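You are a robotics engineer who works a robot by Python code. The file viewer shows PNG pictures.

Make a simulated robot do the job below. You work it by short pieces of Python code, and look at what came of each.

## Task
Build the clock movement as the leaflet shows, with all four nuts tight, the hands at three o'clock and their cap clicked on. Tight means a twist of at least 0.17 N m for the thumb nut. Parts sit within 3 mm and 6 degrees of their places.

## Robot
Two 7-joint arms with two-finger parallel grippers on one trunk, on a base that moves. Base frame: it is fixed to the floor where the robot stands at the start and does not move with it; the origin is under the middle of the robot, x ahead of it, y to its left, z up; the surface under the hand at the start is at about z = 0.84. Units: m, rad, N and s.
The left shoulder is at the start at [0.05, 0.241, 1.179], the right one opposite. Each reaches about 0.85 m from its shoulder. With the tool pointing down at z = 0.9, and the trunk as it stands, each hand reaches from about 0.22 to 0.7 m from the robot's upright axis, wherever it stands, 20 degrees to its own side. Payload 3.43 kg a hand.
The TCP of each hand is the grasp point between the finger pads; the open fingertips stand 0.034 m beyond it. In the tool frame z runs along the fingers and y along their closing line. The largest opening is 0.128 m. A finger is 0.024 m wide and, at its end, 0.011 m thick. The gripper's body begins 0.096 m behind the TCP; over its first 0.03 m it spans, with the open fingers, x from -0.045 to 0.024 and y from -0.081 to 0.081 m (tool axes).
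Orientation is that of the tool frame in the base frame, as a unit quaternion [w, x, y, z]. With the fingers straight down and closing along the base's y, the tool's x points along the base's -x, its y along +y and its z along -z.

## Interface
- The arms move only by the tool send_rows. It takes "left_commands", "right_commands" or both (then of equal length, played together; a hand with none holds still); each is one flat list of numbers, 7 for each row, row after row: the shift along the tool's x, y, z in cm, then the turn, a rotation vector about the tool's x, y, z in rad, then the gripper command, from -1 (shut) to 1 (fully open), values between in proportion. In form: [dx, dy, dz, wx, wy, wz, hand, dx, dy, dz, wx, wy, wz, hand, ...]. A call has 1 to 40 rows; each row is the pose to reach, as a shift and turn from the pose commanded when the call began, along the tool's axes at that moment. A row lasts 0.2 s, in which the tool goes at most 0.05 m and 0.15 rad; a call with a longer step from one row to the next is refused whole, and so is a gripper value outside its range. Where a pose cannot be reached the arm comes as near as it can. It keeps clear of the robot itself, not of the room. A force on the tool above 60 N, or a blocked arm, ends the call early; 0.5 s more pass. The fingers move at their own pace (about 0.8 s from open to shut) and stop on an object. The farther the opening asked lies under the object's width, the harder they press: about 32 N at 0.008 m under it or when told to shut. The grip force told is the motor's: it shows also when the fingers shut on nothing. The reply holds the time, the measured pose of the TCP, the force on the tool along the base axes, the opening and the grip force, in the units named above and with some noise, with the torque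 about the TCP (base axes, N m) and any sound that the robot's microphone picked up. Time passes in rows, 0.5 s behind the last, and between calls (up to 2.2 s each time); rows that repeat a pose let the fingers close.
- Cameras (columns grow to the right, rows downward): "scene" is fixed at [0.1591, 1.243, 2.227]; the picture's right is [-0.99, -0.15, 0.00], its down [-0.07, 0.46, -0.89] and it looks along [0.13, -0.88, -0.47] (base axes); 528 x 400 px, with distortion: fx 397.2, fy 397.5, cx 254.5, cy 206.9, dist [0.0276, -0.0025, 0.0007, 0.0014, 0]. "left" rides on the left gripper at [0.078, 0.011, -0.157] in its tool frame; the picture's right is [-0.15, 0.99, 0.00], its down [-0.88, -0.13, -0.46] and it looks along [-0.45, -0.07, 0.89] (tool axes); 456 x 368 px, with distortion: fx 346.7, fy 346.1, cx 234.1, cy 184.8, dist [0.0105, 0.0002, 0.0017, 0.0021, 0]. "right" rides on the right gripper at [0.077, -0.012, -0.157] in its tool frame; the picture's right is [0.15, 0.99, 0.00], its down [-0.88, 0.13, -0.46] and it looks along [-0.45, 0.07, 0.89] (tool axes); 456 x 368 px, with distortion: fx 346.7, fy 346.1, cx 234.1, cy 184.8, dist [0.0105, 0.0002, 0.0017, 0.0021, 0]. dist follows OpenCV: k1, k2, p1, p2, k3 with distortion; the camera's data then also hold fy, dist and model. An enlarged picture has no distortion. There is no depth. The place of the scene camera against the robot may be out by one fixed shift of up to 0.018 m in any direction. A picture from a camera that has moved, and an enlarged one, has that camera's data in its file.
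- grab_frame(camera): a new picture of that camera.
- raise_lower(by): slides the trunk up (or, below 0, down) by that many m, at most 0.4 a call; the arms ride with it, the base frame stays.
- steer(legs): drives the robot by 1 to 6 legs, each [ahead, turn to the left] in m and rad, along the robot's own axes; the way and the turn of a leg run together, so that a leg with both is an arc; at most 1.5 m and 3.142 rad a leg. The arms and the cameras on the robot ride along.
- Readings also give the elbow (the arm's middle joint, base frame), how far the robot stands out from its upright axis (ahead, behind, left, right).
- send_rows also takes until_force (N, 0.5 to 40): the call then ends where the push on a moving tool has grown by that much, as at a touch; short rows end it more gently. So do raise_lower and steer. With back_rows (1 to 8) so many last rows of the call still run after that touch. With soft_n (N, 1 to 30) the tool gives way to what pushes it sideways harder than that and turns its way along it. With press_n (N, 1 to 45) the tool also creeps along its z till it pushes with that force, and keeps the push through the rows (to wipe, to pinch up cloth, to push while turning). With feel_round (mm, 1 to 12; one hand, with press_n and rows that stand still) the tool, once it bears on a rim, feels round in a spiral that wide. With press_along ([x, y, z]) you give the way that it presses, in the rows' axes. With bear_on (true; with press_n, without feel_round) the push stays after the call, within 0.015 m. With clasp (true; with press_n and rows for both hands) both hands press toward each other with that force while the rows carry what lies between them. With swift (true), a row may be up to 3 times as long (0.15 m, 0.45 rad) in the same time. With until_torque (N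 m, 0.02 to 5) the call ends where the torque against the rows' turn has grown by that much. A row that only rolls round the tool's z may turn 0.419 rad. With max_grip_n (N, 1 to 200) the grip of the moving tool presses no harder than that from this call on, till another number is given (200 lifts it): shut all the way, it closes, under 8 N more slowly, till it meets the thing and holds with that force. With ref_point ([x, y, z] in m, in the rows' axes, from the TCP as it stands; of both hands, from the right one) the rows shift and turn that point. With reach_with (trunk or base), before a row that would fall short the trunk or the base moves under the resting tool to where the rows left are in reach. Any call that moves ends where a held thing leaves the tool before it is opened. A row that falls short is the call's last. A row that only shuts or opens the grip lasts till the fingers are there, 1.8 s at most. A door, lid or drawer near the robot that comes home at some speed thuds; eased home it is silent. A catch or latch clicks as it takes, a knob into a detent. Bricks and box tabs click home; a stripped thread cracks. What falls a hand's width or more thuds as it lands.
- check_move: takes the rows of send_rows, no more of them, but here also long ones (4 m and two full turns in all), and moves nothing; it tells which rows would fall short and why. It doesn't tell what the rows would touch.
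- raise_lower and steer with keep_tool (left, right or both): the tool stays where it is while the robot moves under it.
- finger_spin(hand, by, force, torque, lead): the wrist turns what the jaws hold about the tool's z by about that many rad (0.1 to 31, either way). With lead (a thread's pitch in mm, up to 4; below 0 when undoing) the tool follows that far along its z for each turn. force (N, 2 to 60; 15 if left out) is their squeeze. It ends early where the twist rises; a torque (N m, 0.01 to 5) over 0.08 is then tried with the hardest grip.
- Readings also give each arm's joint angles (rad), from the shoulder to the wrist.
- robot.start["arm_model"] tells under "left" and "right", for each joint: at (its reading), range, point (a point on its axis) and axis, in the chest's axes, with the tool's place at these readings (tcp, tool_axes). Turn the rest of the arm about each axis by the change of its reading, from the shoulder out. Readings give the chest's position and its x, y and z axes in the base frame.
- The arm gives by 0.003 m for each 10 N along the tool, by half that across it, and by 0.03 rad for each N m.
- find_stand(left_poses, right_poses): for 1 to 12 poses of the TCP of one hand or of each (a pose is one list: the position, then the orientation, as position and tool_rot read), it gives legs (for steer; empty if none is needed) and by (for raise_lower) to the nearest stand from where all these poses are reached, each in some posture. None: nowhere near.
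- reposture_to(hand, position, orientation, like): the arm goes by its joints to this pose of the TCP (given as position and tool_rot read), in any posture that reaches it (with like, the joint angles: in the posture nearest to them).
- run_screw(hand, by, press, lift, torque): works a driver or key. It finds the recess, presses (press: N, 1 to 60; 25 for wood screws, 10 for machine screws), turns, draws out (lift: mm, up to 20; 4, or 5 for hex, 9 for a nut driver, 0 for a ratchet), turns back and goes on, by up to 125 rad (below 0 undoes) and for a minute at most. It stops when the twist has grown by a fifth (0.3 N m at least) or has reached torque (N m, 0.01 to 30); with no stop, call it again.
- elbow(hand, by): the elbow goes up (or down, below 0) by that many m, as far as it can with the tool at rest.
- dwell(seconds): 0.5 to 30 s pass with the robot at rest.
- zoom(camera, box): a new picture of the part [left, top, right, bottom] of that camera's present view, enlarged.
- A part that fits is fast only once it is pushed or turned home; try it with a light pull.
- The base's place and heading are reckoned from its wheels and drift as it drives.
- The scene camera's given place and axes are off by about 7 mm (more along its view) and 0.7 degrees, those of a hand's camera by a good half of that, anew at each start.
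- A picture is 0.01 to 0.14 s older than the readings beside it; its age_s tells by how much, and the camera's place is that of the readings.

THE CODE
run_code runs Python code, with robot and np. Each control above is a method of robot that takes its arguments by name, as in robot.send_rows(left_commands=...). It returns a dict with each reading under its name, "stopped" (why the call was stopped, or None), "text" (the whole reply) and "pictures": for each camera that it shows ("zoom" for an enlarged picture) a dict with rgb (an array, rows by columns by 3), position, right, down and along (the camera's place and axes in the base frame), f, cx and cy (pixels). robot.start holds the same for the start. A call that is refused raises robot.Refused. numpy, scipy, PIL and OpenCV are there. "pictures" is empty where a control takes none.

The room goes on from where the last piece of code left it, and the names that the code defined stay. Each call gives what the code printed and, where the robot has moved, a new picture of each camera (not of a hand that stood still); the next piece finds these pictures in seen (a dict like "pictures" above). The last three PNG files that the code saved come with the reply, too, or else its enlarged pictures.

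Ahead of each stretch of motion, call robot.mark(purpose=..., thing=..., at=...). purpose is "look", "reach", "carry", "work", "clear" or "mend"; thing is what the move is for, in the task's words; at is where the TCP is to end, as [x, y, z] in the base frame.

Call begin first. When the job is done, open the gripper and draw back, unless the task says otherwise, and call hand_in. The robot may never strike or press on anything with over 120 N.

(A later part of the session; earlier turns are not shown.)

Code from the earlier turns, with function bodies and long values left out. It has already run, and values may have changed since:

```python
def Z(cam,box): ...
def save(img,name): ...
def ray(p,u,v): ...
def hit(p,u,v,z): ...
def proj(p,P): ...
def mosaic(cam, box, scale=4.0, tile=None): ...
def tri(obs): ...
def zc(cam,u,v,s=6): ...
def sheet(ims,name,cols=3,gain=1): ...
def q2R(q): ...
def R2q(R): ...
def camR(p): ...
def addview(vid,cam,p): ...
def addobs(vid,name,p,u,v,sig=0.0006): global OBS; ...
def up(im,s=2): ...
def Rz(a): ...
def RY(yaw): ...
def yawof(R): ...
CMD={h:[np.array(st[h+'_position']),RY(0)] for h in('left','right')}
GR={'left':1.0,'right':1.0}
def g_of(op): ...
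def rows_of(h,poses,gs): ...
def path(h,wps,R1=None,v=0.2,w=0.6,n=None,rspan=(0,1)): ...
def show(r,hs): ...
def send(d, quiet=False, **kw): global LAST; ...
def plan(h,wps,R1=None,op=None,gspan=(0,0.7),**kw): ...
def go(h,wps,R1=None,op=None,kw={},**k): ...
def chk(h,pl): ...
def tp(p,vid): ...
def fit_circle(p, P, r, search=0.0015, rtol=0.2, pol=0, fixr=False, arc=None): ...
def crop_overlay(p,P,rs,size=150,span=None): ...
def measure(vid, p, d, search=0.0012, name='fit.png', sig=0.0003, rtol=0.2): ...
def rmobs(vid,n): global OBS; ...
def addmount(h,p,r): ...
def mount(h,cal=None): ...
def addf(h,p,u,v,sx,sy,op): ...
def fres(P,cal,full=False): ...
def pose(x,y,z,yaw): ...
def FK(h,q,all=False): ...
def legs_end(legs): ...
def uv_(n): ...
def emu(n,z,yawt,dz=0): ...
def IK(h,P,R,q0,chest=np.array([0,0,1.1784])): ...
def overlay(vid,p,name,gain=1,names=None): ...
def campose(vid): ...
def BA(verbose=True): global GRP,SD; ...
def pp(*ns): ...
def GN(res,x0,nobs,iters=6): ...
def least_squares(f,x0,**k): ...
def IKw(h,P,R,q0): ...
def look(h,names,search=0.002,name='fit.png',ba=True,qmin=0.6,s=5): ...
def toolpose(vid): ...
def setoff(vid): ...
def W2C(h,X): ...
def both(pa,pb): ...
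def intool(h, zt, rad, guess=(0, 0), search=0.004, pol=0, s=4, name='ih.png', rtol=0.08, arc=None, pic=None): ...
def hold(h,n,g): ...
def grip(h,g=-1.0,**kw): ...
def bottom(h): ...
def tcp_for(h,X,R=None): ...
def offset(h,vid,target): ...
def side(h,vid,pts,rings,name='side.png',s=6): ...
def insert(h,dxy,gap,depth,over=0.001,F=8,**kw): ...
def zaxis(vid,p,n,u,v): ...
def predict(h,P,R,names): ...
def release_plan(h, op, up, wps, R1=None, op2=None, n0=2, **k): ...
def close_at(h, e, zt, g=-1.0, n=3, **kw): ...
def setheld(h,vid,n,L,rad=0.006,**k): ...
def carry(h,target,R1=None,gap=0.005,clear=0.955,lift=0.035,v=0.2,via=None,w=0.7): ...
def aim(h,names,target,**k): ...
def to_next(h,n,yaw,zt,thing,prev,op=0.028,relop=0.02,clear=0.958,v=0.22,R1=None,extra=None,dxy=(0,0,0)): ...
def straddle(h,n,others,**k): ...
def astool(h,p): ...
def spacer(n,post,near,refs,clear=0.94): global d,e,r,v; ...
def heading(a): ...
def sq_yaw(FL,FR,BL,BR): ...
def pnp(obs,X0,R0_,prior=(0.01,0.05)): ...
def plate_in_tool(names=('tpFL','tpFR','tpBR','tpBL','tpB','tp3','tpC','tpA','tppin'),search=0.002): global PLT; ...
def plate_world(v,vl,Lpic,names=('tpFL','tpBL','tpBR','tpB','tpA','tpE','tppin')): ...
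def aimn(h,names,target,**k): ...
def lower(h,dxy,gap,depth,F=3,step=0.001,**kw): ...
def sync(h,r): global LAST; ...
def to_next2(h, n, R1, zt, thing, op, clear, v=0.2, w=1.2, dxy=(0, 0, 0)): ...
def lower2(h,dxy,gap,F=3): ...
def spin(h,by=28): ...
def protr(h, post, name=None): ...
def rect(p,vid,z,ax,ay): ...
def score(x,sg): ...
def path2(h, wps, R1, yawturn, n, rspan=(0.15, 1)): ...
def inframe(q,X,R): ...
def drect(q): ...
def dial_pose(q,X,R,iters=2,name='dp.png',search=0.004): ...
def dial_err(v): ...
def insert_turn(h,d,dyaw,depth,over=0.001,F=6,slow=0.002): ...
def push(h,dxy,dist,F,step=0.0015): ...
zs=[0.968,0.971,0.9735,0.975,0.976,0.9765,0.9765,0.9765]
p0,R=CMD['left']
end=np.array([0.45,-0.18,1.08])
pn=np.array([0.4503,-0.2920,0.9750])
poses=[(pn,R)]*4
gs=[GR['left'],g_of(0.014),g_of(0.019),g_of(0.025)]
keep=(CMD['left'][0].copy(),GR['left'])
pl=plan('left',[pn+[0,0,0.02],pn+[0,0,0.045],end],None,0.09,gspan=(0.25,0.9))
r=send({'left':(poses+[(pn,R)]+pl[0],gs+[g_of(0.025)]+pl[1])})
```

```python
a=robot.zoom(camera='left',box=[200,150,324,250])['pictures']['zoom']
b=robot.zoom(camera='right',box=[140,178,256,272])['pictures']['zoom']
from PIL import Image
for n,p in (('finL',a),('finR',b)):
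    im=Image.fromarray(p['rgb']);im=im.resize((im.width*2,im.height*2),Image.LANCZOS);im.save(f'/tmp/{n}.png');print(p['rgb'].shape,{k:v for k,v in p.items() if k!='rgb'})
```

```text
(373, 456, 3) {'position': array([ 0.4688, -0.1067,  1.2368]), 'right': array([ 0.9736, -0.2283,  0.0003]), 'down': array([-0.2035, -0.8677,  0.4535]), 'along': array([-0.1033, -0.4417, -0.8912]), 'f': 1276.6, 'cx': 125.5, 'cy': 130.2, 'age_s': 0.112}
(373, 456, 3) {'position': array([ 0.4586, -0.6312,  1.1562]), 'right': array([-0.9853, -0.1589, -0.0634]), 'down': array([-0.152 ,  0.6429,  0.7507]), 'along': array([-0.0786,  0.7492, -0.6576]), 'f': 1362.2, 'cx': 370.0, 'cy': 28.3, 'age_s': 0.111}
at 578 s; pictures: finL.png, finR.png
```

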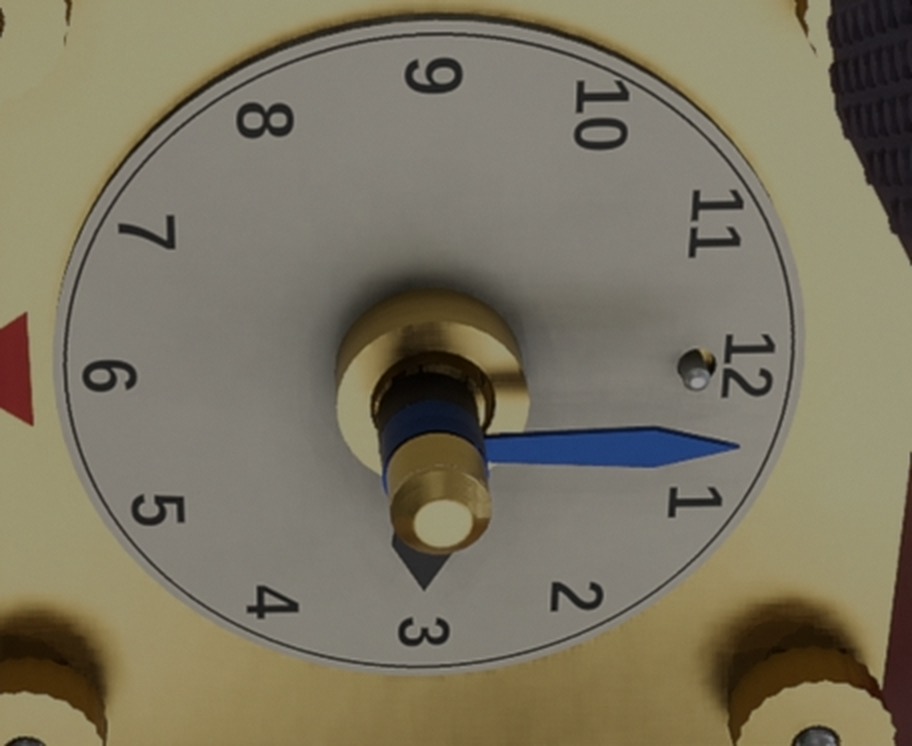

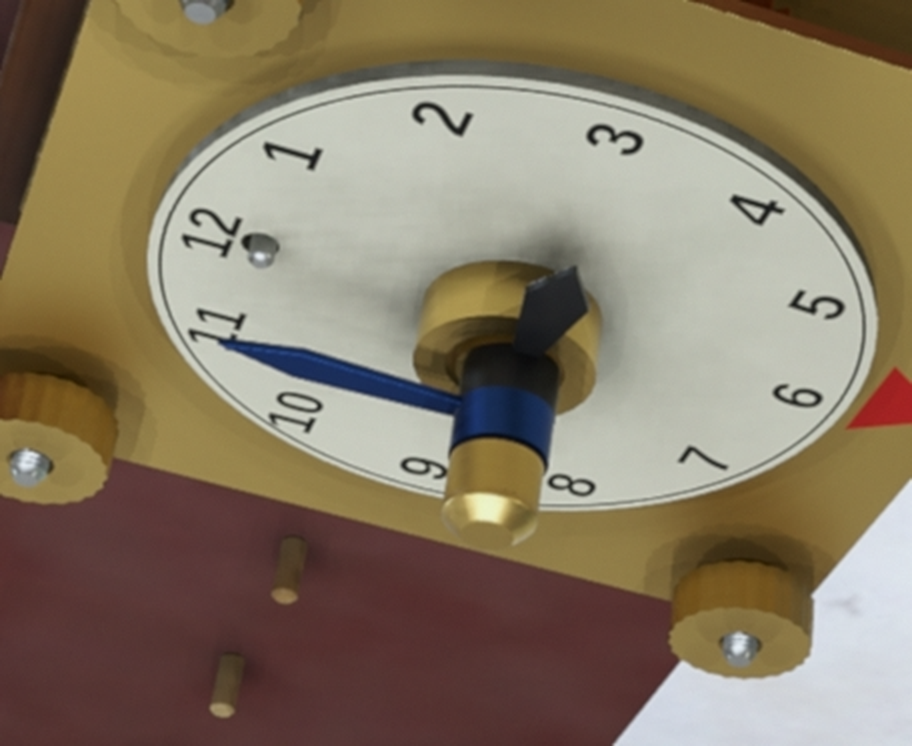

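```python
H=lambda p,u,v,z: hit(p,np.array(u/2-0.25),np.array(v/2-0.25),z)
zd=0.912
d12=heading(H(a,748,366,zd)-H(a,110,375,zd));d3=heading(H(a,424,632,zd)-H(a,434,76,zd))
m=heading(H(a,739,446,0.931)-H(a,487,449,0.931))
print('left: dial12',d12,'dial3',d3,'minute',m)
ctr=H(a,443,523,0.9505)
for z in (0.921,0.923,0.925): print('hour',z,heading(H(a,424,590,z)-ctr))
d12=heading(H(b,212,233,zd)-H(b,797,395,zd));d3=heading(H(b,615,138,zd)-H(b,424,467,zd))
print('right: dial12',d12,'dial3',d3,'minute',heading(H(b,221,344,0.931)-H(b,458,405,0.931)),'hour',heading(H(b,575,268,0.923)-H(b,530,350,0.923)))
```

```text
left: dial12 -12.27905284530341 dial3 -102.28654583078468 minute -12.411742169409097
hour 0.921 -102.80925609887771
hour 0.923 -103.10815479989854
hour 0.925 -103.4361162210025
right: dial12 -12.268993701211102 dial3 -102.36923422007652 minute -11.316591813253229 hour -100.97780106865861
at 578 s; pictures: none, as the robot has not moved
```

Request:
hand_in()

```text
Handed in.
```

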